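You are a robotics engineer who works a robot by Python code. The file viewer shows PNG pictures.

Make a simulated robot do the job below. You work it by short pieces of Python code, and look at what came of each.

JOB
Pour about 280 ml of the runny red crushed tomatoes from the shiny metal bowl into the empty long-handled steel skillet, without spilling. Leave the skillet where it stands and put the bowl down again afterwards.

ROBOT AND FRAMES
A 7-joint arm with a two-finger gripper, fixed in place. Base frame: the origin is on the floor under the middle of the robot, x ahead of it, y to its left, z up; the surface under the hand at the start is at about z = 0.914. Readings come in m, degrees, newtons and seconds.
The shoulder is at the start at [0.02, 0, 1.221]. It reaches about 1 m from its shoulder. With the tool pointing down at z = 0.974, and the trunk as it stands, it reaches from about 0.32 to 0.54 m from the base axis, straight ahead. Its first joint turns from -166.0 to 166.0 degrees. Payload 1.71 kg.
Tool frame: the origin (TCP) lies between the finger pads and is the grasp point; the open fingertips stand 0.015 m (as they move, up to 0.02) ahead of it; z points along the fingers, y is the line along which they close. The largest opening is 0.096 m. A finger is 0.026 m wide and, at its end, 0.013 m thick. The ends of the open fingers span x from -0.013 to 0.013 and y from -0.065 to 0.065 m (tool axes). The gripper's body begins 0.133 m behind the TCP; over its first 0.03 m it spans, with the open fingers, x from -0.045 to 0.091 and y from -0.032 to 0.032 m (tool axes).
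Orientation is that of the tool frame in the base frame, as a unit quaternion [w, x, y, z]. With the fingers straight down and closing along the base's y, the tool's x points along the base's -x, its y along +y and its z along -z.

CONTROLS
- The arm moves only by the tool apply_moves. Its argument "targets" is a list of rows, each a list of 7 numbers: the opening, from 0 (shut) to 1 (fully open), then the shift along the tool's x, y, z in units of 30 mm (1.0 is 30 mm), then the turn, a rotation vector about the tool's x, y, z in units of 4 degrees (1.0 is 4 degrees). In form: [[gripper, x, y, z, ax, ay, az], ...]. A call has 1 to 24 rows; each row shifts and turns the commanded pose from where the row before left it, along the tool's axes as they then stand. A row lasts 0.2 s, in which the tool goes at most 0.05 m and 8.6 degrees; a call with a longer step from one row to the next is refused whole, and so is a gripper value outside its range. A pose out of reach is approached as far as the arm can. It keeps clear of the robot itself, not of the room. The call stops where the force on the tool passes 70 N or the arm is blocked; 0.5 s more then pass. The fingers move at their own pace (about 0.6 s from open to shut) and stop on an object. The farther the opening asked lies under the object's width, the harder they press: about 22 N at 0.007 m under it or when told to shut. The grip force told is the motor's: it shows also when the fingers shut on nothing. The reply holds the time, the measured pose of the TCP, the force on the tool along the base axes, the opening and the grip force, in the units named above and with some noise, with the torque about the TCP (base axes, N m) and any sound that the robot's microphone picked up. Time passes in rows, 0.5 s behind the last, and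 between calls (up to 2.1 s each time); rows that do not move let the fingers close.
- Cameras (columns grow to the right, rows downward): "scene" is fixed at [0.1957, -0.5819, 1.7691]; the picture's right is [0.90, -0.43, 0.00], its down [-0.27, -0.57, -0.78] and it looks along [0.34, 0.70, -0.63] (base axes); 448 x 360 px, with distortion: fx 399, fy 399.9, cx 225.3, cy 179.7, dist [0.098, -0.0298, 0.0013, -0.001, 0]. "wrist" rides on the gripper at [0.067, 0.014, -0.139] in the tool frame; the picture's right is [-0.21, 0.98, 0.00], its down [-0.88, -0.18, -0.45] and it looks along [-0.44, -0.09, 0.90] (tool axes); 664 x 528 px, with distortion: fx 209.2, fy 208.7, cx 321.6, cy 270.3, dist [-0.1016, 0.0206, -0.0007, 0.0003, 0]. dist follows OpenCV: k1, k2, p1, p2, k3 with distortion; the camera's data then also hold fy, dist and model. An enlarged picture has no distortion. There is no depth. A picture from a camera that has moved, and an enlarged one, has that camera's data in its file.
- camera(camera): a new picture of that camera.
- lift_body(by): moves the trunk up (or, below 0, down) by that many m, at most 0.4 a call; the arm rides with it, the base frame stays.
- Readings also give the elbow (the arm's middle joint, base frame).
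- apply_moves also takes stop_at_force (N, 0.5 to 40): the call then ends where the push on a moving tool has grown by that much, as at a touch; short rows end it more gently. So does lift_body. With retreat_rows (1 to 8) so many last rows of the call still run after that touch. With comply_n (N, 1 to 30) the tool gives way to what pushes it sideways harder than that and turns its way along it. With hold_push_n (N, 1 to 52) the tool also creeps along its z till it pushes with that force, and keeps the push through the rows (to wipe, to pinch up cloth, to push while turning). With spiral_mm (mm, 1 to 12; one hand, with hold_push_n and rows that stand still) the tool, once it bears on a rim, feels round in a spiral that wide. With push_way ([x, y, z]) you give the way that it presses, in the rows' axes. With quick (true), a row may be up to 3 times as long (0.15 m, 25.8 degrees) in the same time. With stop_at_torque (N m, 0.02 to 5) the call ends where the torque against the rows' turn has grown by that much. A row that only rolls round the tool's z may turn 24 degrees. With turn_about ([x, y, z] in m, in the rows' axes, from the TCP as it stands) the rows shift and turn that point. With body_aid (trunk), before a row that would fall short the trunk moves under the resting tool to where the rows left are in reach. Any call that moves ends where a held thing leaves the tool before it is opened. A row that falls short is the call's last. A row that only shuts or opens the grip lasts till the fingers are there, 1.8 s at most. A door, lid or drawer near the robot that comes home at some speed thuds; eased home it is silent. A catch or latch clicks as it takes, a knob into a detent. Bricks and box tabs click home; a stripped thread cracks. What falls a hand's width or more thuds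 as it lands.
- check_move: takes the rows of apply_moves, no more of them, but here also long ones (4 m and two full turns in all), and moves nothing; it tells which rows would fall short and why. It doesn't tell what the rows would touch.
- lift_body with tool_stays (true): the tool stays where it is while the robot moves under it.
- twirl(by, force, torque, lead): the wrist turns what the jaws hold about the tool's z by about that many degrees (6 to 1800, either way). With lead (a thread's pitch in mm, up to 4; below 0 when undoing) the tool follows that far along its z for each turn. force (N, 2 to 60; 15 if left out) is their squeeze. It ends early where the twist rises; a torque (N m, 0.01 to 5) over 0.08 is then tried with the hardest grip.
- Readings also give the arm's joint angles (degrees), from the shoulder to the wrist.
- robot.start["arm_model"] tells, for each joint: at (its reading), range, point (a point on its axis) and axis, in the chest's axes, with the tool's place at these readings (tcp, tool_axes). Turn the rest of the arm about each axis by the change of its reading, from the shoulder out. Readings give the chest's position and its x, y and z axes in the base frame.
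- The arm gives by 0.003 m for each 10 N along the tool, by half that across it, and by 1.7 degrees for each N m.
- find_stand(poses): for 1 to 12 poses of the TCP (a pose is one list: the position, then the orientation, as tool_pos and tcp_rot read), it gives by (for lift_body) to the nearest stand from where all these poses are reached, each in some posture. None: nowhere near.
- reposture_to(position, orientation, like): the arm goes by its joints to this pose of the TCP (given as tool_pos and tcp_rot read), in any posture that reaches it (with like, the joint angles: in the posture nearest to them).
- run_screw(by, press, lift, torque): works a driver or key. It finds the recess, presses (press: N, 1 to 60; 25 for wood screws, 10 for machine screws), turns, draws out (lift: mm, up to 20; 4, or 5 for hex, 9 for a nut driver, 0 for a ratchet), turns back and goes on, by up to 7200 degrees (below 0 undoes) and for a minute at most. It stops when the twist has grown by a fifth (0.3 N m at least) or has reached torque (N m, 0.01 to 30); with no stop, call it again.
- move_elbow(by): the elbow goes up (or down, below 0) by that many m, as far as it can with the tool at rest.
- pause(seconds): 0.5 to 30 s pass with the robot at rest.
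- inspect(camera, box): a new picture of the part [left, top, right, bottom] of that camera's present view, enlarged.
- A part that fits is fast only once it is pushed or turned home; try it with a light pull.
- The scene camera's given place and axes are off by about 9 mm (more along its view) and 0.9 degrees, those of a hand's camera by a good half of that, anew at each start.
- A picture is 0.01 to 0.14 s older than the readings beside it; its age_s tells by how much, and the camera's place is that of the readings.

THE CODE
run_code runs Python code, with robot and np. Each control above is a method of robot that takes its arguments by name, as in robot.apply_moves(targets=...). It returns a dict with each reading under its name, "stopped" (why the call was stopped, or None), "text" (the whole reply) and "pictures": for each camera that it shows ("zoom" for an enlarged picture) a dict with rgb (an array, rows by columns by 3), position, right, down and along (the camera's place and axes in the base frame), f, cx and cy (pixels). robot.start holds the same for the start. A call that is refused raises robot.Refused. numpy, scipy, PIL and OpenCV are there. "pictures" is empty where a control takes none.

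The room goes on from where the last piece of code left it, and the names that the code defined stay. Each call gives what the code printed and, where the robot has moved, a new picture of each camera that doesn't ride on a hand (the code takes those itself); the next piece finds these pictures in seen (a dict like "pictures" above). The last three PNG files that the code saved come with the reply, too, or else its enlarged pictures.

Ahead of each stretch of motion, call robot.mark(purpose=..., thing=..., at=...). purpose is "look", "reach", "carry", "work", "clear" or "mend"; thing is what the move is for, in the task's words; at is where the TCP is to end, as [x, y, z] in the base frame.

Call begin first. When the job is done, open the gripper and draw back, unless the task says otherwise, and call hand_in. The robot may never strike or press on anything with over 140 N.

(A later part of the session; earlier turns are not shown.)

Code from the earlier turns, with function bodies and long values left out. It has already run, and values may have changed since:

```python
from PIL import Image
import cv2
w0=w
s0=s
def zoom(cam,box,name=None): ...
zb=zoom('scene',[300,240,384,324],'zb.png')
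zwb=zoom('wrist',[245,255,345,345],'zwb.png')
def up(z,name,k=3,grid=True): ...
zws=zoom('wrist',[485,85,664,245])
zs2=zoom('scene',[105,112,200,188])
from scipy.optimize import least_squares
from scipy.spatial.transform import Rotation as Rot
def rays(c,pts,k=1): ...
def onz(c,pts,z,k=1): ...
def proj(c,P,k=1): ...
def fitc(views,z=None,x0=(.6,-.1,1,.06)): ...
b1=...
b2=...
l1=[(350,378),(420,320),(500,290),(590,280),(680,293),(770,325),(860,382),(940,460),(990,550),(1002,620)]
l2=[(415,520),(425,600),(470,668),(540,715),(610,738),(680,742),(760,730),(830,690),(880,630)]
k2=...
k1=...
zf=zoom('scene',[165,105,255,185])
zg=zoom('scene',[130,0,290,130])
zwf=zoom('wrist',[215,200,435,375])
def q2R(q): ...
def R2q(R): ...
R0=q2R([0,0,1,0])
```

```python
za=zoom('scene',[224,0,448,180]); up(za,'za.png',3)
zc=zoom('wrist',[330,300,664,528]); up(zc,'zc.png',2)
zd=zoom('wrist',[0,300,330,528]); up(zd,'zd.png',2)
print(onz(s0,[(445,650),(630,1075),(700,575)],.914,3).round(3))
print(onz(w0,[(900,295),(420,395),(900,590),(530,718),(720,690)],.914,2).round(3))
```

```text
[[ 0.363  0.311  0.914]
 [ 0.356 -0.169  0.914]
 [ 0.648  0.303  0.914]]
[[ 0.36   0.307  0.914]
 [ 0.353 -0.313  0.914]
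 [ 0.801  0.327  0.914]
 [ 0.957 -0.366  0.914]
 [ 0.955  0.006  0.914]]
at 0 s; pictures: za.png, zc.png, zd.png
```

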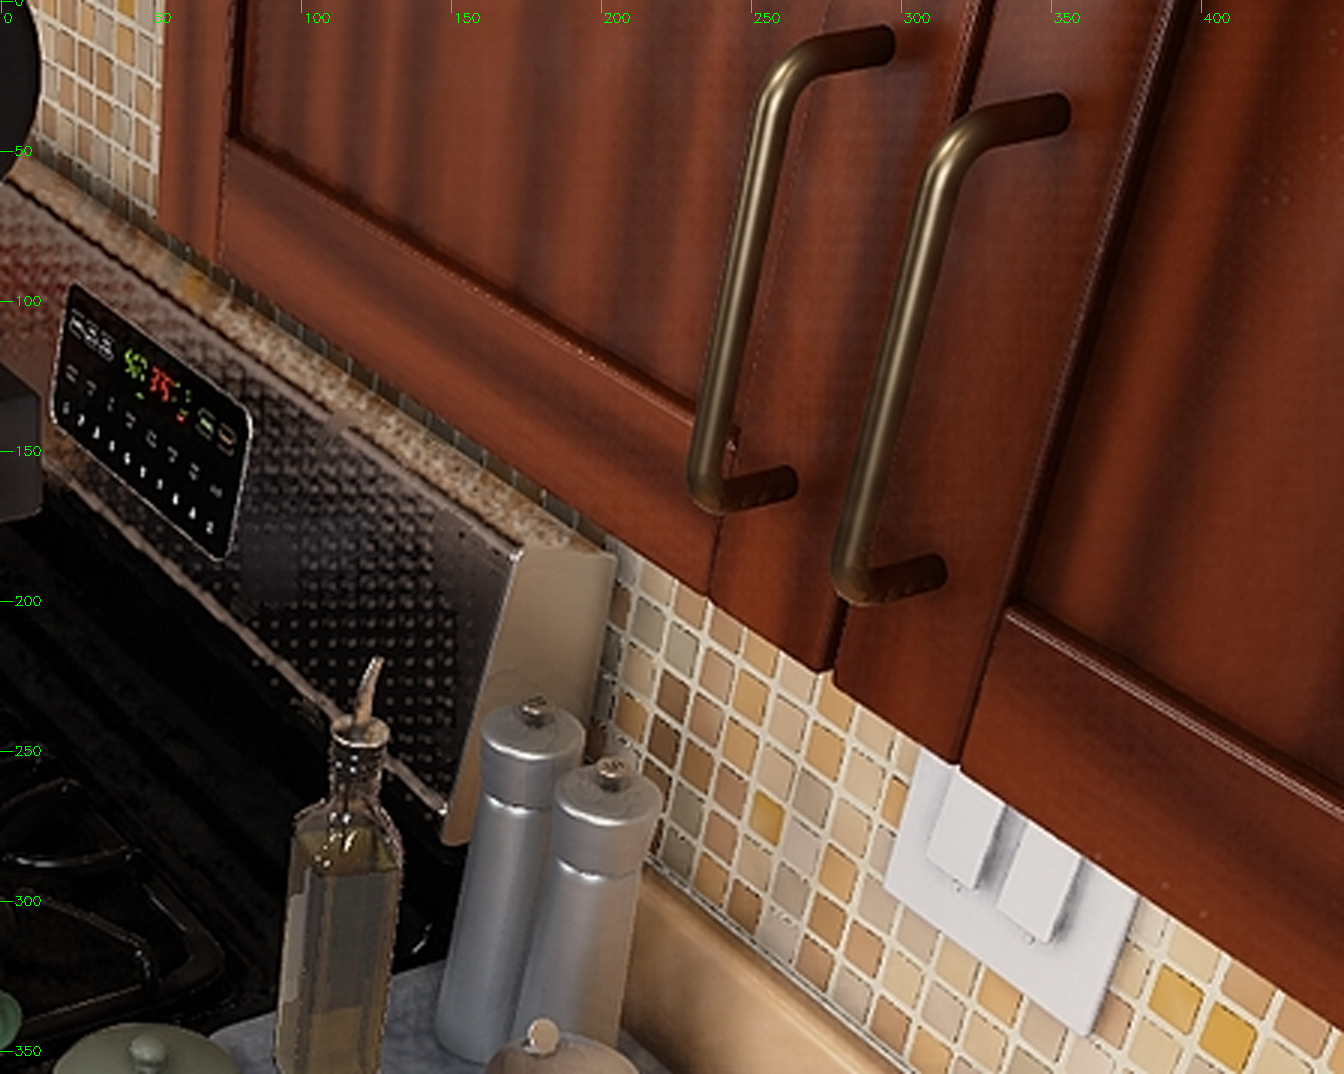

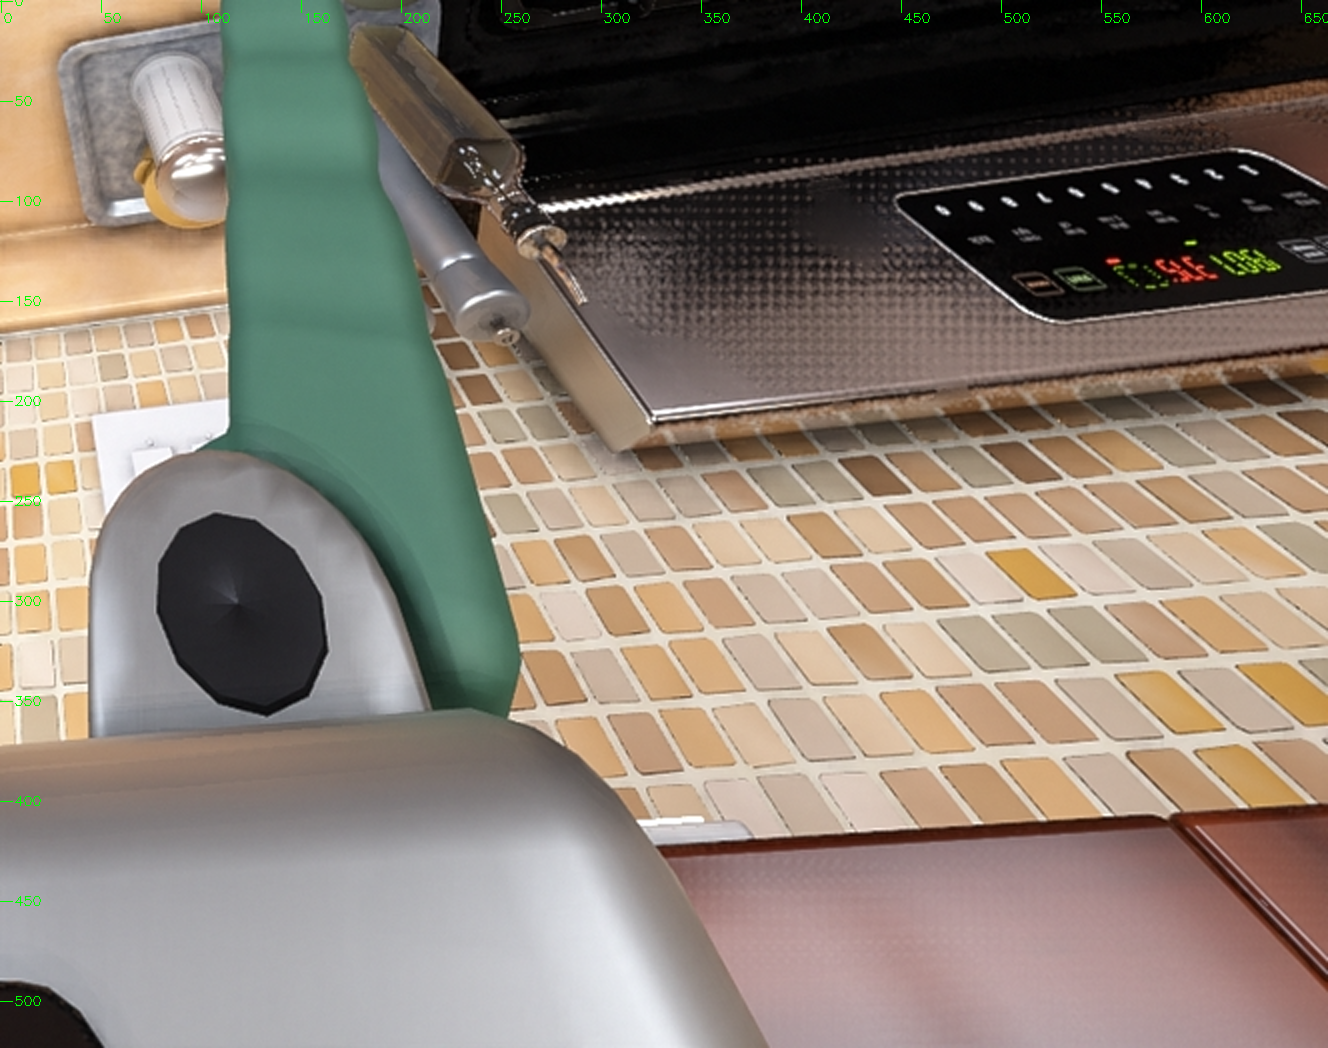

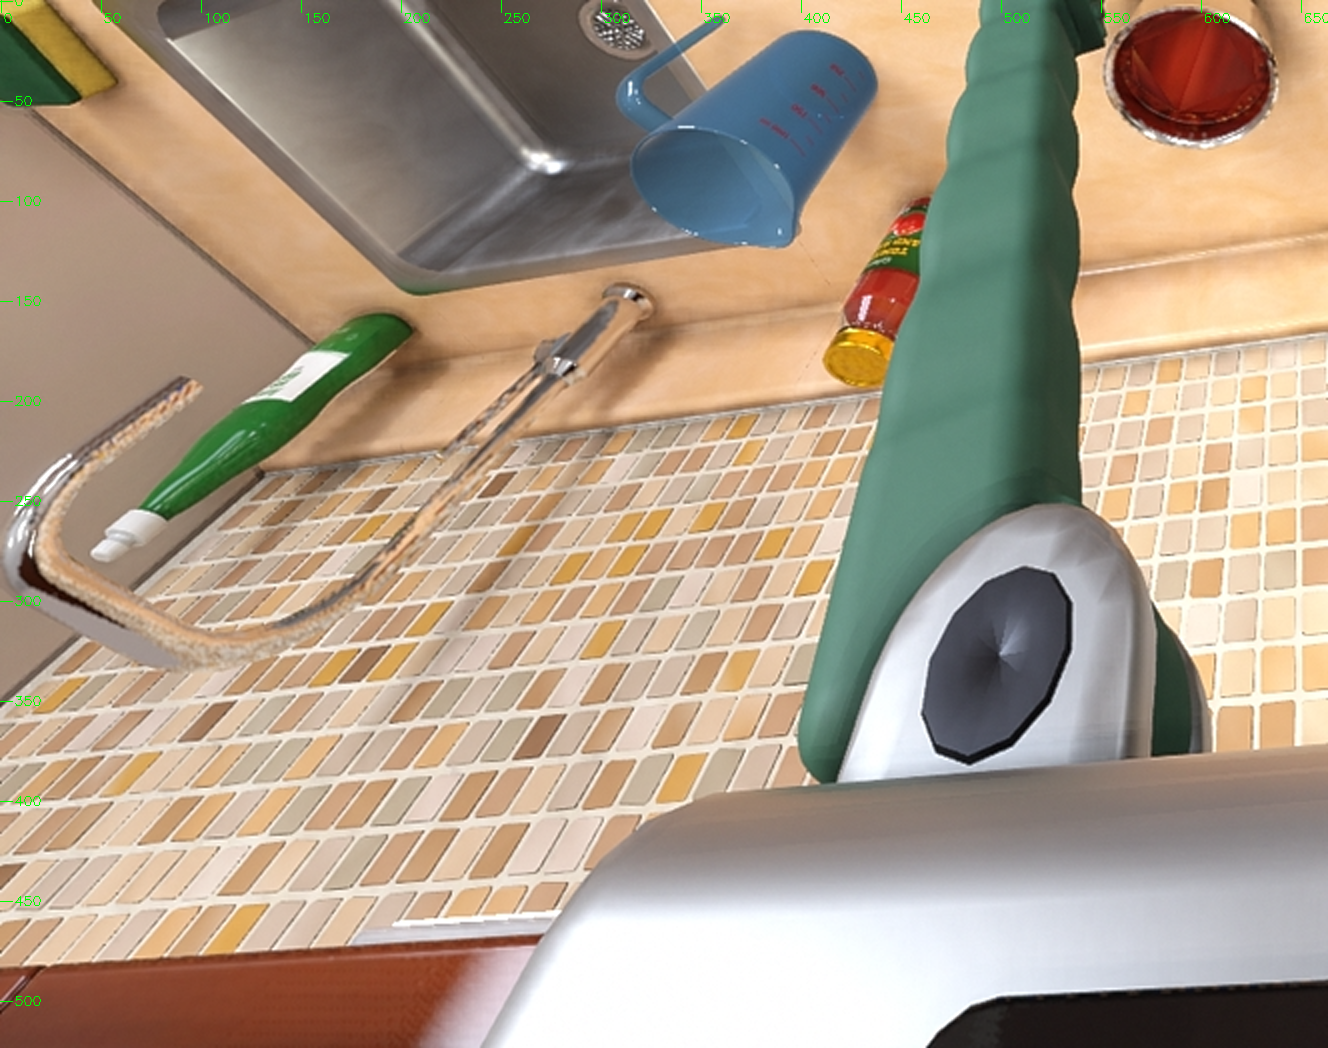

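```python
def adj(c,d):
    # d: 3 shifts, 3 rotation (rad), base axes
    R=Rot.from_rotvec(d[3:6]); o=dict(c)
    o['position']=c['position']+d[:3]
    for k in('right','down','along'): o[k]=R.apply(c[k])
    return o
def tri(obs):
    A=np.zeros((3,3));b=np.zeros(3)
    for c,p,k in obs:
        d=rays(c,[p],k)[0]; d/=np.linalg.norm(d); M=np.eye(3)-np.outer(d,d); A+=M; b+=M@c['position']
    return np.linalg.solve(A,b)
cor=[((za,(377,660),3),(zc,(582,300),2)),((za,(520,552),3),(zc,(652,420),2)),((za,(614,557),3),(zc,(620,450),2)),
((za,(537,708),3),(zc,(506,335),2)),((za,(1088,1036),3),(zc,(93,416),2)),((za,(1030,938),3),(zc,(150,441),2)),
((za,(210,527),3),(zc,(943,210),2)),((za,(66,408),3),(zc,(1248,170),2)),((za,(1176,997),3),(zc,(60,478),2)),((za,(1228,1040),3),(zc,(25,481),2)),
((zs2,(258,412),3),(zws,(952,262),2)),((zs2,(448,302),3),(zws,(966,440),2)),
((zb,(360,533),3),(zwb,(710,392),2)),((zb,(950,575),3),(zwb,(604,708),2)),((zb,(615,320),3),(zwb,(853,612),2)),
((zf,(413,368),3),(zwf,(1000,330),2)),((zf,(528,348),3),(zwf,(1008,460),2)),((zf,(655,686),3),(zwf,(293,463),2))]
T0=np.array(robot.start['tool_pos'])
def angres(c,p,k,P):
    d=rays(c,[p],k)[0]; d/=np.linalg.norm(d); v=P-c['position']; v/=np.linalg.norm(v); return np.cross(d,v)
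def circ(c,p,k,v): 
    P=onz(c,p,v[2],k); return (np.linalg.norm(P[:,:2]-v[:2],axis=1)-v[3])
def res(x):
    ds,dw=x[:6],x[6:12]; r=[ds[:3]/.006,ds[3:]/np.radians(.55),dw[:3]/.003,dw[3:]/np.radians(.3)]
    Ps=[]
    for a,b in cor:
        o=[(adj(a[0],ds),a[1],a[2]),(adj(b[0],dw),b[1],b[2])]; P=tri(o); Ps.append(P)
        for c,p,k in o: r.append(angres(c,p,k,P)/.001)
    A,B,C=[P-T0 for P in Ps[-3:]]
    r.append(np.array([A[0]+B[0],A[1]+C[1],A[2]-C[2],A[0]-C[0]])/.0007)
    r+= [circ(adj(zb,ds),b1,3,x[12:16])/.001,circ(adj(zwb,dw),b2,2,x[12:16])/.001,circ(adj(zb,ds),l1,3,x[16:20])/.001,circ(adj(zwb,dw),l2,2,x[16:20])/.001,
         circ(adj(zs2,ds),k1,3,x[20:24])/.003,circ(adj(zws,dw),k2,2,x[20:24])/.003]
    r.append((x[12:14]-x[16:18])/.0005)
    res.Ps=np.array(Ps)
    return np.concatenate(r)
x0=np.r_[np.zeros(12),.69,-.16,.99,.07,.69,-.16,.97,.06,.45,.5,1.03,.12]
sol=least_squares(res,x0,x_scale=.01,loss='soft_l1'); x=sol.x; res(x)
print('cost',sol.cost); print(x[:3].round(4),np.degrees(x[3:6]).round(2),x[6:9].round(4),np.degrees(x[9:12]).round(2))
print(x[12:].reshape(3,4).round(4)); print(res.Ps.round(3)); print((res.Ps[-3:]-T0).round(4))
ds,dw=x[:6],x[6:12]
def plane(c,pts,k):
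    d=rays(c,pts,k); n=np.cross(d[0],d[1]); n/=np.linalg.norm(n); return n,n@c['position']
n1,d1=plane(adj(za,ds),[(160,220),(1340,1020)],3); n2,d2=plane(adj(zc,dw),[(670,845),(1320,805)],2)
for y in (-.3,0,.3): print('cab',y,np.linalg.solve([n1,n2,[0,1,0]],[d1,d2,y]).round(3))
```

```text
cost 19.311707517859816
[-0.0032 -0.0009 -0.0109] [-0.18  0.04 -0.34] [ 0.0025 -0.0001  0.0015] [-0.3  -0.01  0.11]
[[ 0.6973 -0.1714  0.9839  0.0713]
 [ 0.6969 -0.1719  0.9611  0.0632]
 [ 0.4601  0.5183  1.0126  0.1257]]
[[ 7.920e-01  2.560e-01  1.181e+00]
 [ 9.150e-01  3.150e-01  1.183e+00]
 [ 9.800e-01  3.190e-01  1.165e+00]
 [ 8.910e-01  2.550e-01  1.131e+00]
 [ 9.770e-01 -4.100e-02  1.101e+00]
 [ 9.740e-01  1.000e-03  1.127e+00]
 [ 8.940e-01  5.860e-01  1.080e+00]
 [ 8.860e-01  7.660e-01  1.086e+00]
 [ 9.780e-01 -7.300e-02  1.144e+00]
 [ 9.790e-01 -1.010e-01  1.142e+00]
 [ 3.810e-01  6.000e-01  9.920e-01]
 [ 4.370e-01  6.310e-01  9.900e-01]
 [ 6.510e-01 -1.450e-01  9.610e-01]
 [ 7.440e-01 -2.000e-01  9.600e-01]
 [ 7.250e-01 -1.250e-01  9.610e-01]
 [ 4.120e-01  1.600e-02  1.354e+00]
 [ 4.300e-01  1.600e-02  1.352e+00]
 [ 4.120e-01 -6.600e-02  1.353e+00]]
[[-0.0087  0.0411  0.0198]
 [ 0.0087  0.0412  0.0183]
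 [-0.0085 -0.0411  0.019 ]]
cab -0.3 [ 0.669 -0.3    1.408]
cab 0 [0.669 0.    1.408]
cab 0.3 [0.669 0.3   1.408]
at 0 s; pictures: none, as the robot has not moved
```

```python
zfa=adj(zf,ds)
for p,xx in (((413,368),-.0087),((410,518),-.0087),((528,348),.0087),((517,490),.0087),((400,552),-.0087)):
    d=rays(zfa,[p],3)[0]; t=(T0[0]+xx-zfa['position'][0])/d[0]; print(p,(zfa['position']+t*d-T0).round(4))
C=np.array([.697,-.1716])
sil1=[(297,515),(288,580),(286,620),(292,665),(330,735),(400,810),(500,890),(600,940),(700,955),(800,942),(880,900),(940,835),(975,765)]
sil2=[(450,415),(475,365),(520,322),(580,293),(650,283),(720,290),(790,322),(850,378),(890,445),(903,510)]
for c,s_,k in ((adj(zb,ds),sil1,3),(adj(zwb,dw),sil2,2)):
    print('---')
    for z in (.914,.918,.922,.926,.93,.935,.94,.95,.96,.97,.975):
        r=np.linalg.norm(onz(c,s_,z,k)[:,:2]-C,axis=1); print(z,r.min().round(4),(r*1000).round(0))
zb3=zoom('scene',[305,245,380,320])
zwb3=zoom('wrist',[262,275,324,330]); up(zwb3,'zwb3.png',2)
```

```text
(413, 368) [-0.0087  0.0408  0.02  ]
(410, 518) [-0.0087  0.046  -0.0081]
(528, 348) [0.0087 0.0412 0.0182]
(517, 490) [ 0.0087  0.0482 -0.0098]
(400, 552) [-0.0087  0.0511 -0.0172]
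---
0.914 0.05 [67. 63. 61. 59. 55. 50. 50. 53. 55. 57. 60. 63. 68.]
0.918 0.0523 [66. 62. 61. 60. 56. 52. 53. 56. 57. 59. 60. 63. 67.]
0.922 0.0547 [66. 62. 62. 61. 58. 55. 56. 58. 60. 61. 62. 63. 66.]
0.926 0.057 [65. 62. 62. 62. 59. 57. 58. 61. 62. 63. 63. 63. 66.]
0.93 0.0595 [64. 63. 63. 63. 61. 59. 61. 64. 65. 65. 64. 64. 65.]
0.935 0.0626 [64. 63. 64. 65. 64. 63. 65. 68. 68. 67. 66. 64. 65.]
0.94 0.0633 [63. 64. 65. 66. 66. 66. 68. 71. 71. 70. 68. 65. 64.]
0.95 0.0635 [64. 66. 68. 70. 71. 72. 75. 78. 78. 76. 72. 68. 65.]
0.96 0.0646 [65. 68. 72. 75. 77. 79. 82. 85. 84. 82. 77. 71. 66.]
0.97 0.0667 [67. 72. 76. 80. 83. 85. 90. 92. 91. 88. 82. 75. 68.]
0.975 0.0681 [68. 74. 78. 82. 86. 89. 93. 96. 94. 91. 85. 77. 70.]
---
0.914 0.0548 [64. 62. 59. 58. 56. 55. 55. 56. 60. 66.]
0.918 0.0569 [64. 62. 61. 59. 58. 58. 57. 57. 60. 65.]
0.922 0.0584 [63. 63. 62. 61. 60. 60. 59. 58. 61. 65.]
0.926 0.0599 [63. 63. 63. 63. 62. 62. 61. 60. 62. 64.]
0.93 0.0615 [63. 64. 64. 65. 65. 65. 63. 62. 62. 64.]
0.935 0.0631 [63. 65. 66. 67. 67. 68. 66. 64. 63. 64.]
0.94 0.0633 [63. 66. 68. 70. 70. 70. 69. 66. 65. 64.]
0.95 0.0643 [64. 68. 72. 75. 76. 76. 74. 70. 67. 65.]
0.96 0.066 [66. 72. 76. 80. 81. 82. 80. 75. 71. 67.]
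0.97 0.0683 [68. 75. 81. 85. 87. 88. 85. 80. 74. 69.]
0.975 0.0697 [70. 77. 83. 87. 90. 90. 88. 82. 76. 70.]
at 0 s; pictures: zwb3.png
```

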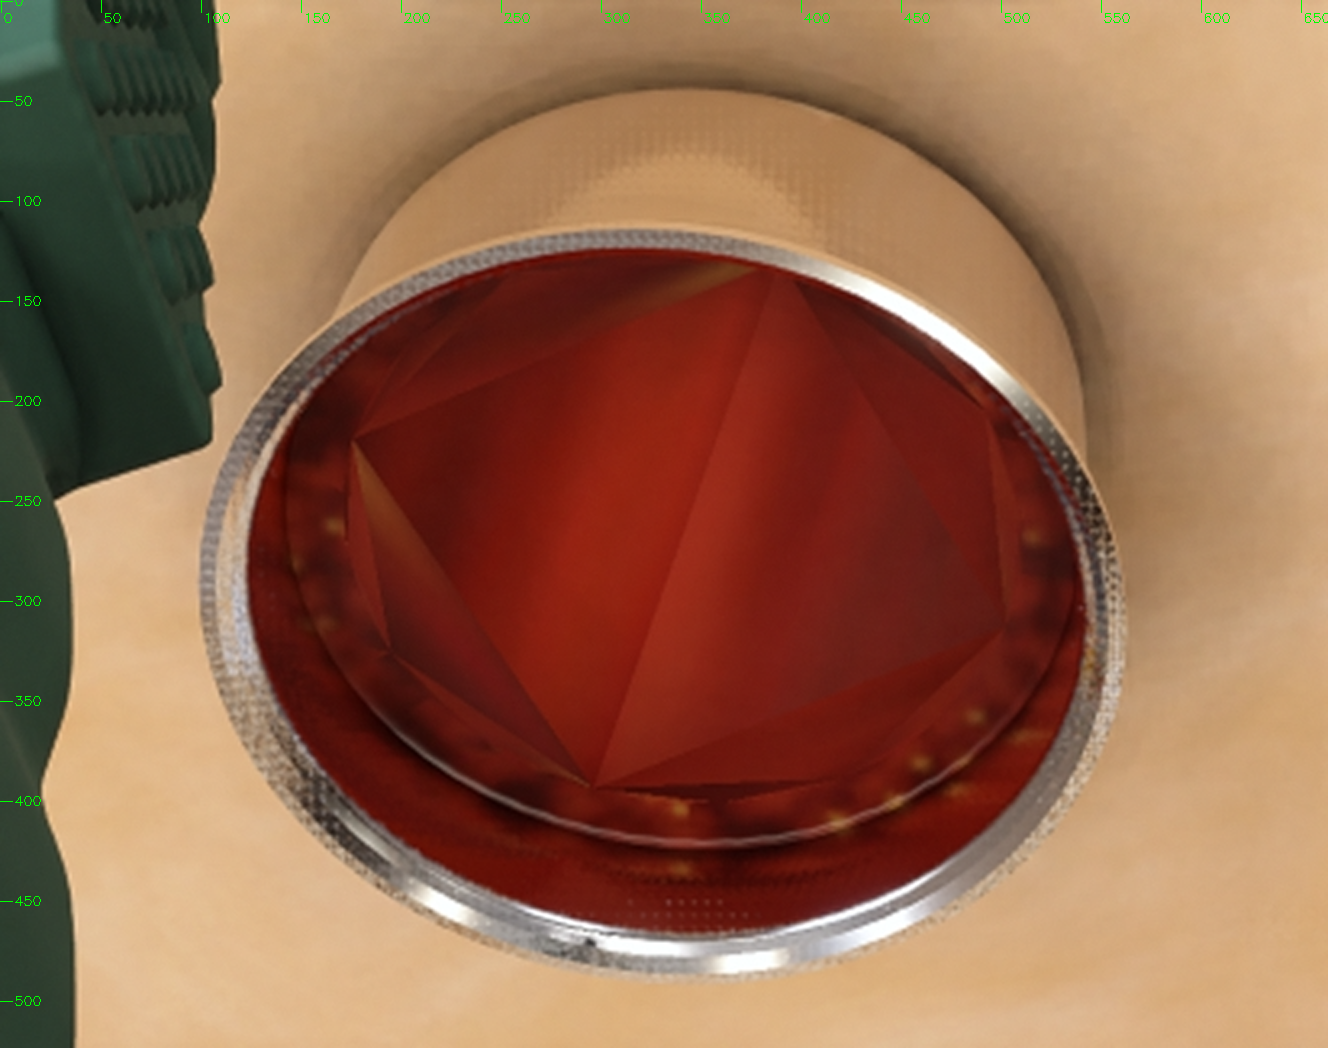

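```python
P=tri([(adj(zg,ds),(592,812),3),(adj(zd,dw),(1000,657),2)]); print('pivot',(P-T0).round(4))
zca=adj(zc,dw); d=rays(zca,[(235,600)],2)[0]; print((zca['position']+d*(P[0]-zca['position'][0])/d[0]-T0).round(4))
def Rg(psi,tilt):
    # tool y points along azimuth psi; tilt>0 lowers the side ahead (pour), <0 leans the hand outward
    u=np.array([np.cos(np.radians(psi)),np.sin(np.radians(psi)),0]); ax=np.cross([0,0,1],u)
    return Rot.from_rotvec(ax*np.radians(tilt))*Rot.from_euler('z',psi-90,degrees=True)*R0
def U(psi): return np.array([np.cos(np.radians(psi)),np.sin(np.radians(psi)),0])
cmd={'p':np.array([.421,-.025,1.334]),'R':R0}
def rows_for(poses,start=None):
    p,R=(cmd['p'],cmd['R']) if start is None else start
    rows=[]
    for g,pp,RR in poses:
        s=R.inv().apply(np.array(pp)-p)/.03; a=np.degrees((R.inv()*RR).as_rotvec())/4
        rows.append([float(g)]+[float(v) for v in s]+[float(v) for v in a]); p,R=np.array(pp),RR
    return rows
Cb=np.array([.697,-.1716,0]); Cs=np.array([.46,.518,0]); Z=np.array([0,0,1.])
for psi,pp in ((60,125),(45,120),(60,135)):
  for lean in (0,-20):
    G=Cb-.0645*U(psi)+Z*.965
    poses=[(.4,G+Z*.08,Rg(psi,lean)),(.4,G,Rg(psi,lean)),(0,G+Z*.05,Rg(psi,lean)),(0,[.52,0,1.11],Rg(psi+25,lean)),(0,Cs-.115*U(pp)+Z*1.11,Rg(pp,lean)),(0,Cs-.1*U(pp)+Z*1.13,Rg(pp,lean+20)),(0,Cs-.07*U(pp)+Z*1.13,Rg(pp,lean+45))]
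    print(psi,pp,lean,robot.check_move(targets=rows_for(poses))['text'])
```

```text
pivot [-0.0095 -0.018   0.1184]
[-0.0095  0.0175  0.1192]
60 125 0 every row is in reach
60 125 -20 every row is in reach
45 120 0 every row is in reach
45 120 -20 every row is in reach
60 135 0 every row is in reach
60 135 -20 every row is in reach
at 0 s; pictures: scene
```

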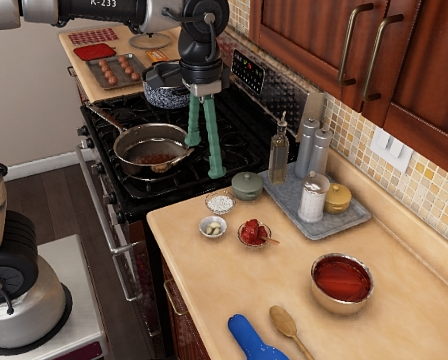

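```python
def bez(P,s):
    P=[np.array(p,float) for p in P]
    while len(P)>1: P=[a*(1-s)+b*s for a,b in zip(P[:-1],P[1:])]
    return P[0]
def ease(t): return .5-.5*np.cos(np.pi*t)
def slerp(Ra,Rb,s): return Ra*Rot.from_rotvec((Ra.inv()*Rb).as_rotvec()*s)
log=[]
def show(r):
    R=q2R(r['tcp_rot']); e=np.degrees((R*cmd['R'].inv()).as_rotvec())
    print('t',r['time'],'stop',r['stopped'],'pos',r['tool_pos'],'dp',((np.array(r['tool_pos'])-cmd['p'])*1000).round(1),'dR',e.round(2),'F',r['force'],'T',r['torque'],'w',r['width'],'g',r['grip_force'])
    log.append(r)
def go(poses,**kw):
    rows=rows_for(poses); r=robot.apply_moves(targets=rows,**kw)
    if r['stopped'] is None: cmd['p'],cmd['R']=np.array(poses[-1][1]),poses[-1][2]
    else: cmd['p'],cmd['R']=np.array(r['tool_pos']),q2R(r['tcp_rot']); print(r['text'])
    show(r); return r
PSI=60; LEAN=-10
RG=Rg(PSI,LEAN); G=Cb-.0657*U(PSI)+Z*.970
H=G-RG.apply([0,0,.062])
N=18; p0=cmd['p'].copy()
poses=[]
for i in range(1,N+1):
    s=ease(i/N); poses.append((1-.68*s,bez([p0,[.50,-.12,1.17],H-RG.apply([0,0,.06])+[-.02,0,0],H],s),slerp(R0,RG,s)))
rows=np.array(rows_for(poses)); print(np.linalg.norm(rows[:,1:4],axis=1).max()*.03)
print('cab clearance',min(np.hypot(.669-(p-R.apply([0,0,.257]))[0],1.408-(p-R.apply([0,0,.257]))[2]) for g,p,R in poses))
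print(robot.check_move(targets=rows.tolist())['text'])
robot.mark(purpose='reach',thing='shiny metal bowl',at=G.round(3).tolist())
r=go(poses); print(r['text'])
w1=robot.camera(camera='wrist')['pictures']['wrist']; r1=r
Image.fromarray(w1['rgb']).resize((1328,1056),Image.LANCZOS).save('w.png')
zb1=zoom('scene',[285,215,385,325]); up(zb1,'zb1.png')
```

```text
0.0442371839039289
cab clearance 0.09451849489840546
every row is in reach
t 4.9 stop None pos [0.6575, -0.2365, 1.0314] dp [-1.3  1.3  0.3] dR [0.04 0.27 0.25] F [0.3, 0.2, 0.3] T [-0.01, 0.01, 0.04] w 0.0309 g 0.1
time: 4.9
tool_pos: [0.6575, -0.2365, 1.0314]
tcp_rot: [0.02, 0.256, 0.963, 0.084]
force: [0.3, 0.2, 0.3]
torque: [-0.01, 0.01, 0.04]
width: 0.0309
grip_force: 0.1
joint angles: [22.0, 53.0, -5.6, 67.4, 17.1, 59.3, -4.4]
elbow: [0.3381, -0.1314, 1.4331]
joints allow a turn about the tool's z of: [190.0, -200.0]
trunk travel left (down, up): [-0.3, 0.086]
chest position: [0.021, 0.0012, 1.2205]
chest axes: [[0.9999, -0.0001, -0.0167], [0.0001, 1.0, 0.0], [0.0167, 0.0, 0.9999]]
at 5 s; pictures: scene, w.png, zb1.png
```

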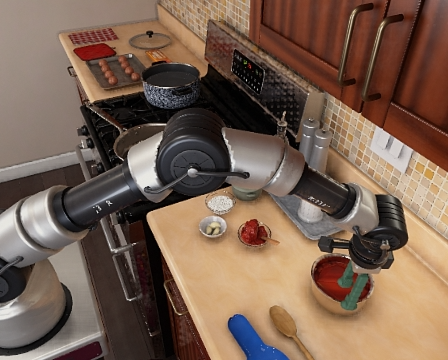

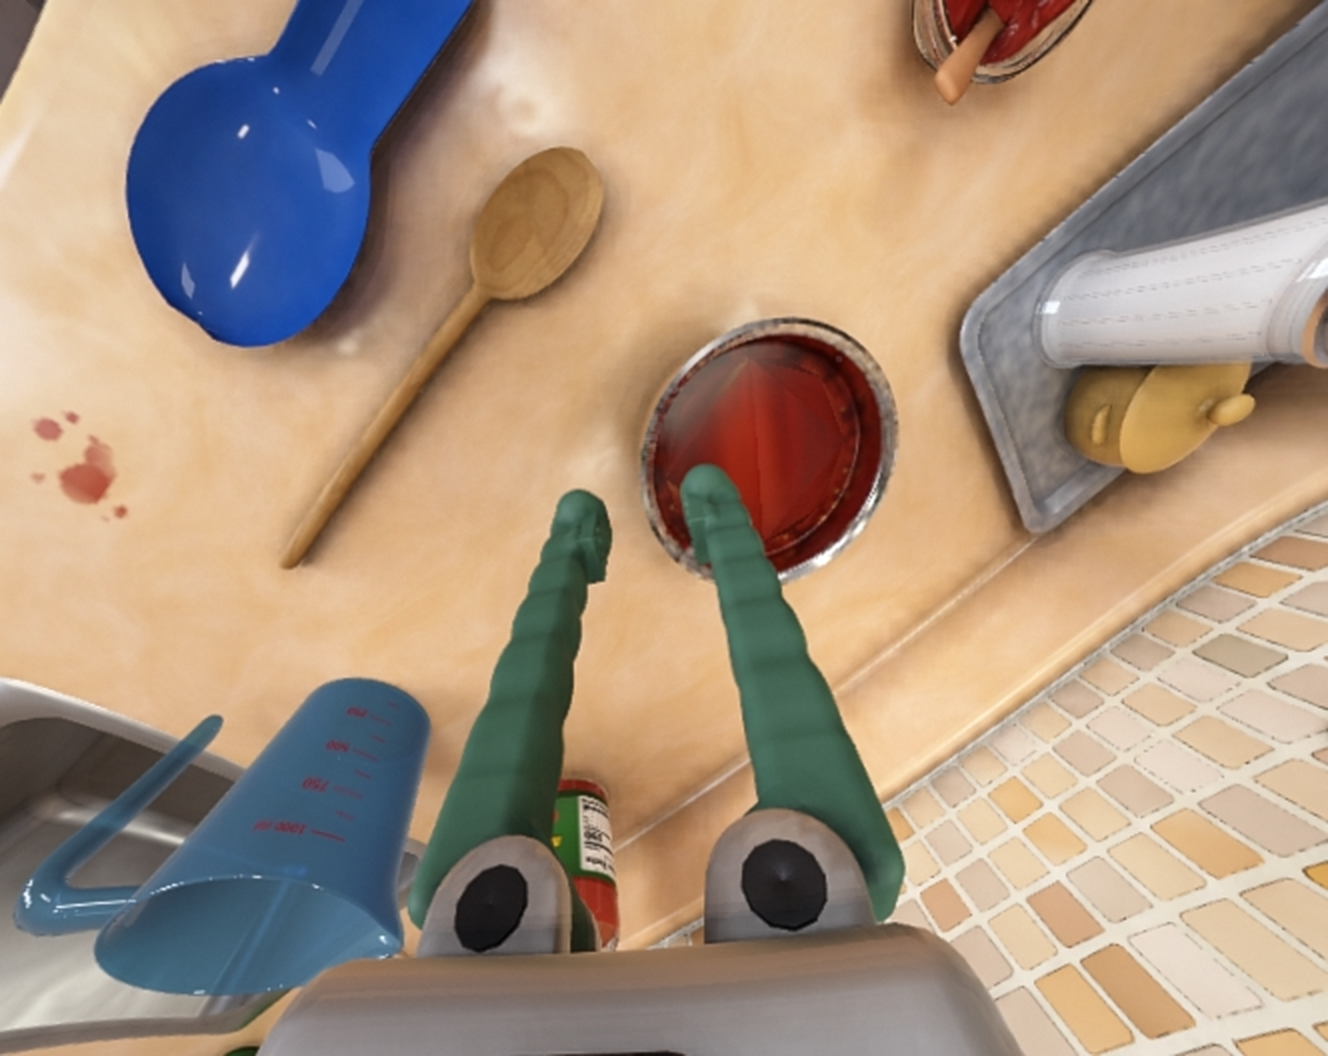

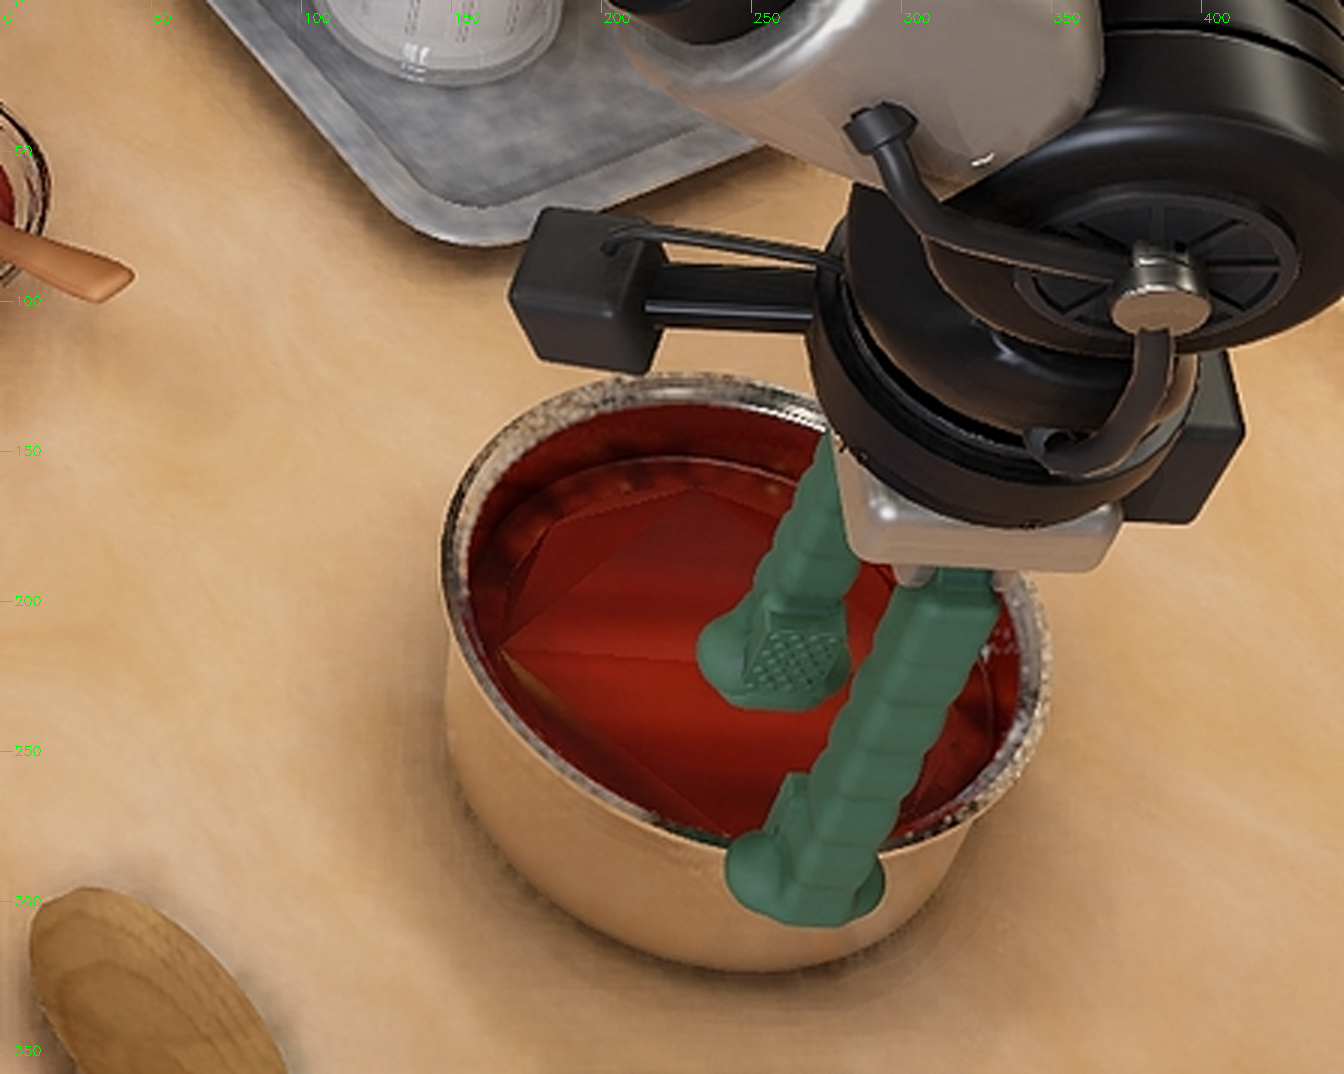

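```python
zw1=zoom('wrist',[268,150,458,305]); up(zw1,'zw1.png',2)
rr=robot.pause(seconds=3); print(rr['text']); tare=rr
```

```text
time: 7.9
tool_pos: [0.6576, -0.2367, 1.0314]
tcp_rot: [0.02, 0.256, 0.963, 0.084]
force: [-0.1, 0.0, 0.1]
mean force: [0.06, -0.04, 0.08]
torque: [-0.03, -0.01, 0.0]
width: 0.0309
grip_force: 0.0
joint angles: [22.0, 53.1, -5.6, 67.4, 17.1, 59.4, -4.4]
elbow: [0.3381, -0.1314, 1.4331]
trunk travel left (down, up): [-0.3, 0.086]
chest position: [0.0211, 0.0012, 1.2205]
chest axes: [[0.9999, -0.0001, -0.0167], [0.0001, 1.0, 0.0], [0.0167, 0.0, 0.9999]]
at 8 s; pictures: scene, zw1.png
```

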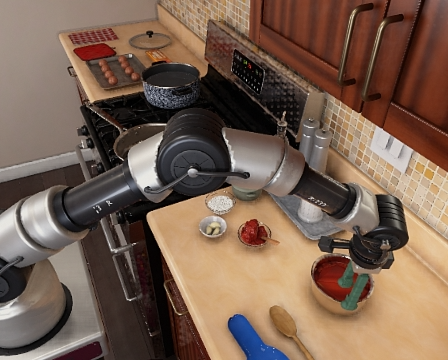

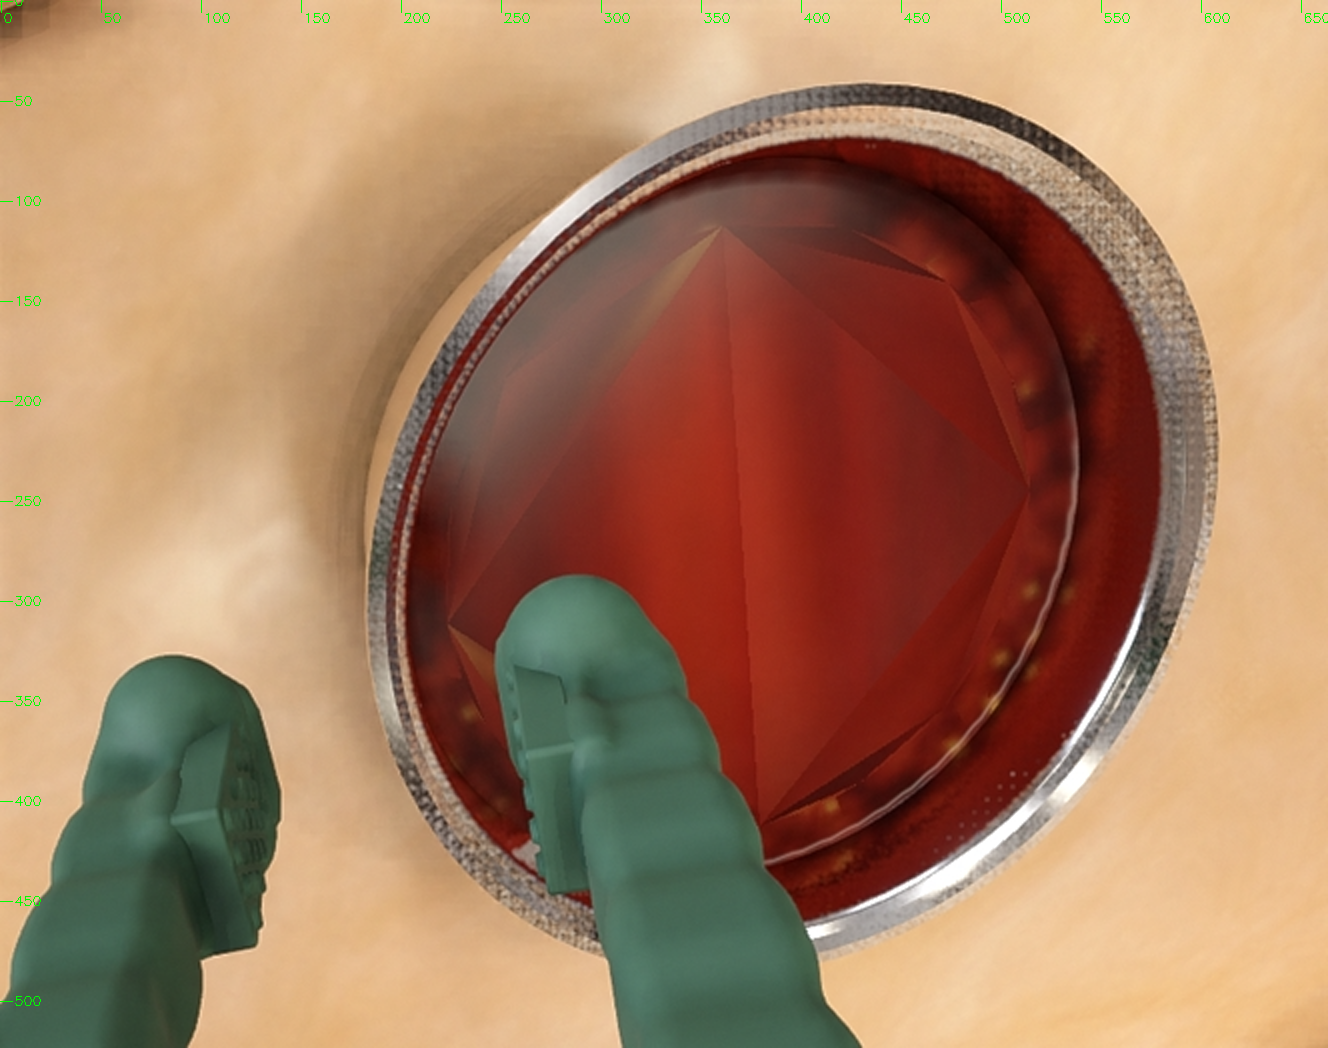

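```python
b3=[(367,600),(378,500),(415,395),(475,295),(560,205),(650,140),(760,98),(870,82),(980,98),(1080,150),(1160,235),(1205,335),(1219,440),(1208,560),(1170,680),(1110,780),(1020,865),(920,925),(830,957),(590,950),(500,900),(425,820),(380,715)]
l3=[(800,156),(900,177),(990,237),(1050,330),(1079,450),(1062,570),(1010,690),(940,770),(860,828),(780,860),(470,780)]
R1=q2R(r1['tcp_rot']); T1=np.array(rr['tool_pos'])
Rs=q2R(robot.start['tcp_rot'])
def wadj(c,R,dt):  # dt in tool axes
    return adj(c,np.r_[R.apply(dt[:3]),R.apply(dt[3:6])])
fac=[((360,533),(710,392),(722,226)),((950,575),(604,708),(760,825)),((615,320),(853,612),(1031,490))]
def res2(x):
    ds,dt=x[:6],x[6:12]; r=[ds[:3]/.007,ds[3:]/np.radians(.55),dt[:3]/.003,dt[3:]/np.radians(.3)]
    S=lambda c:adj(c,ds); W0=lambda c:wadj(c,Rs,dt); W1=lambda c:adj(wadj(c,R1,dt),x[33:39])
    r+=[x[33:36]/.0003,x[36:39]/np.radians(.08)]
    for a,b in cor[:12]:
        o=[(S(a[0]),a[1],a[2]),(W0(b[0]),b[1],b[2])]; P=tri(o)
        for c,p,k in o: r.append(angres(c,p,k,P)/.001)
    for a,b,c_ in fac:
        o=[(S(zb),a,3),(W0(zwb),b,2),(W1(zw1),c_,2)]; P=tri(o)
        for c,p,k in o: r.append(angres(c,p,k,P)/.001)
    a,y0,z0,y1,z1,y2,z2=x[24:31]
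    P0=lambda *v:T0+Rs.apply(v); P1=lambda *v:T1+R1.apply(v)
    for c,p,k,P in [(S(zf),(413,368),3,P0(a,y0,z0)),(S(zf),(528,348),3,P0(-a,y0,z0)),(S(zf),(655,686),3,P0(a,-y0,z0)),
        (W0(zwf),(1000,330),2,P0(a,y0,z0)),(W0(zwf),(1008,460),2,P0(-a,y0,z0)),(W0(zwf),(293,463),2,P0(a,-y0,z0)),(W0(zwf),(338,578),2,P0(-a,-y0,z0)),
        (W1(zw1),(526,753),2,P1(a,y1,z1)),(W1(zw1),(549,893),2,P1(-a,y1,z1)),(W1(zw1),(220,815),2,P1(a,-y1,z1)),(W1(zw1),(258,945),2,P1(-a,-y1,z1)),
        (W1(zw1),(514,665),2,P1(a,y2,z2)),(W1(zw1),(231,725),2,P1(a,-y2,z2)),
        (S(zb1),(768,612),3,P1(a,y1,z1)),(S(zb1),(787,773),3,P1(a,-y1,z1))]:
        r.append(angres(c,p,k,P)/.0015)
    r+= [circ(S(zb),b1,3,x[12:16])/.0007,circ(W0(zwb),b2,2,x[12:16])/.0007,circ(W1(zw1),b3,2,x[12:16])/.0005,circ(S(zb),l1,3,x[16:20])/.0007,circ(W0(zwb),l2,2,x[16:20])/.0007,circ(W1(zw1),l3,2,x[16:20])/.0005,
         circ(S(zs2),k1,3,x[20:24])/.003,circ(W0(zws),k2,2,x[20:24])/.003]
    r.append((x[12:14]-x[16:18])/.0005); r.append(x[31:33])
    return np.concatenate(r)
x0=np.r_[x[:6],np.zeros(6),x[12:24],.0087,.041,-.019,.015,-.015,.015,.012,0,0,np.zeros(6)]
sol=least_squares(res2,x0,x_scale=.01,loss='soft_l1'); X=sol.x
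print('cost',sol.cost); print(X[:3].round(4),np.degrees(X[3:6]).round(2),X[6:9].round(4),np.degrees(X[9:12]).round(2))
print(X[12:24].reshape(3,4).round(4)); print(X[24:31].round(4),X[33:].round(4))
cov=np.linalg.pinv(sol.jac.T@sol.jac); print(np.sqrt(np.diag(cov))[6:24].round(4))
```

```text
cost 47.15906219866735
[-0.0083 -0.0108 -0.0019] [-0.18  0.04 -0.48] [-0.0033 -0.0009 -0.0017] [ 0.09 -0.07 -0.21]
[[ 0.7056 -0.1727  0.9744  0.0729]
 [ 0.7049 -0.173   0.9518  0.064 ]
 [ 0.4619  0.5263  1.0092  0.1277]]
[ 0.0083  0.0407 -0.0207  0.0164 -0.0149  0.0178  0.0107] [-0.0001 -0.0004 -0.     -0.0009  0.0005 -0.0009]
[0.0008 0.0003 0.0031 0.0016 0.0015 0.002  0.0009 0.0007 0.003  0.0002
 0.001  0.0008 0.0032 0.0004 0.0022 0.0061 0.0055 0.0012]
at 8 s; pictures: none, as the robot has not moved
```

```python
rv=res2(X); i=18
print('prior',rv[:18].round(1))
for j in range(12): print('cor',j,np.linalg.norm(rv[i:i+6].reshape(2,3),axis=1).round(1)); i+=6
for j in range(3): print('fac',j,np.linalg.norm(rv[i:i+9].reshape(3,3),axis=1).round(1)); i+=9
print('pads',np.linalg.norm(rv[i:i+45].reshape(15,3),axis=1).round(1)); i+=45
for nm,p in (('b1',b1),('b2',b2),('b3',b3),('l1',l1),('l2',l2),('l3',l3),('k1',k1),('k2',k2)):
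    print(nm,rv[i:i+len(p)].round(1)); i+=len(p)
print(fitc([(zwb,b2,2),(zw1,b3,2)]),fitc([(zwb,l2,2),(zw1,l3,2)]))
zw1b=zoom('wrist',[0,0,330,300]); up(zw1b,'a.png',2)
up(w0,'b.png',2)
zsp=zoom('scene',[200,260,330,360]); up(zsp,'c.png',3)
```

```text
prior [-1.2 -1.5 -0.3 -0.3  0.1 -0.9 -1.1 -0.3 -0.6  0.3 -0.2 -0.7 -0.3 -1.3
 -0.  -0.7  0.3 -0.6]
cor 0 [0.7 1.5]
cor 1 [0.3 0.6]
cor 2 [0.4 0.7]
cor 3 [0.2 0.3]
cor 4 [0.6 0.9]
cor 5 [0.8 1.3]
cor 6 [0. 0.]
cor 7 [0.2 0.3]
cor 8 [0.7 1.1]
cor 9 [0.1 0.1]
cor 10 [0.1 0.1]
cor 11 [0.1 0.2]
fac 0 [0.6 0.9 1.4]
fac 1 [0.2 0.6 0.7]
fac 2 [0.4 1.  1. ]
pads [1.  0.5 0.9 0.4 0.8 0.6 0.5 1.7 0.1 0.9 0.6 2.  1.  2.9 0.5]
b1 [ 0.3 -0.7 -1.1 -0.2  0.5  0.5  0.3 -0.  -0.6 -1.2 -1.1  0.2  0.2  0.1
  0.4  0.2  0.4 -0.2 -0.8 -0.5 -0.3 -0.8 -1.1]
b2 [ 0.3  0.4  0.1  0.4  1.3  1.6  1.5  0.7 -0.4  0.1 -0.3 -0.1  0.2  0.4
  0.4 -0.3 -0.9 -0.3 -0.9 -0.4]
b3 [ 0.1  0.5  0.1 -0.  -0.4  0.1 -0.6 -0.3 -0.2 -0.3 -0.1 -0.  -0.4  0.4
  2.9  4.5  2.3  0.2 -1.1 -0.8 -0.4  0.5  0.3]
l1 [ 0.5  0.1  0.   0.5 -0.2 -0.8 -1.8 -1.2 -0.4 -0.3]
l2 [ 0.5  1.6  2.1  1.   0.6 -0.4  1.   0.5  1.2]
l3 [ 0.1  0.  -0.2 -1.1 -0.  -0.6  0.9  0.1 -0.1 -1.1 -1. ]
k1 [-0.4 -0.6 -0.6 -0.1  0.1  0.3  0.3  0.2  0.  -0.4 -0.9 -1.2 -0.1 -0.3
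  0.   0.4 -0.   0.   0.2  0.2 -0.3]
k2 [ 0.3  0.6  0.1 -0.2 -0.3  0.4  0.2  0.1 -0.1 -0.3 -0.3 -0.1 -0.1  0.4
  0.7  1.   0.9  0.1 -0.2 -0.3 -0.2  0.   0.3  0.1]
(array([ 0.6033, -0.1393,  1.1177,  0.0588]), np.float64(0.01283)) (array([ 0.6216, -0.1441,  1.0892,  0.0442]), np.float64(0.0147))
at 8 s; pictures: a.png, b.png, c.png
```

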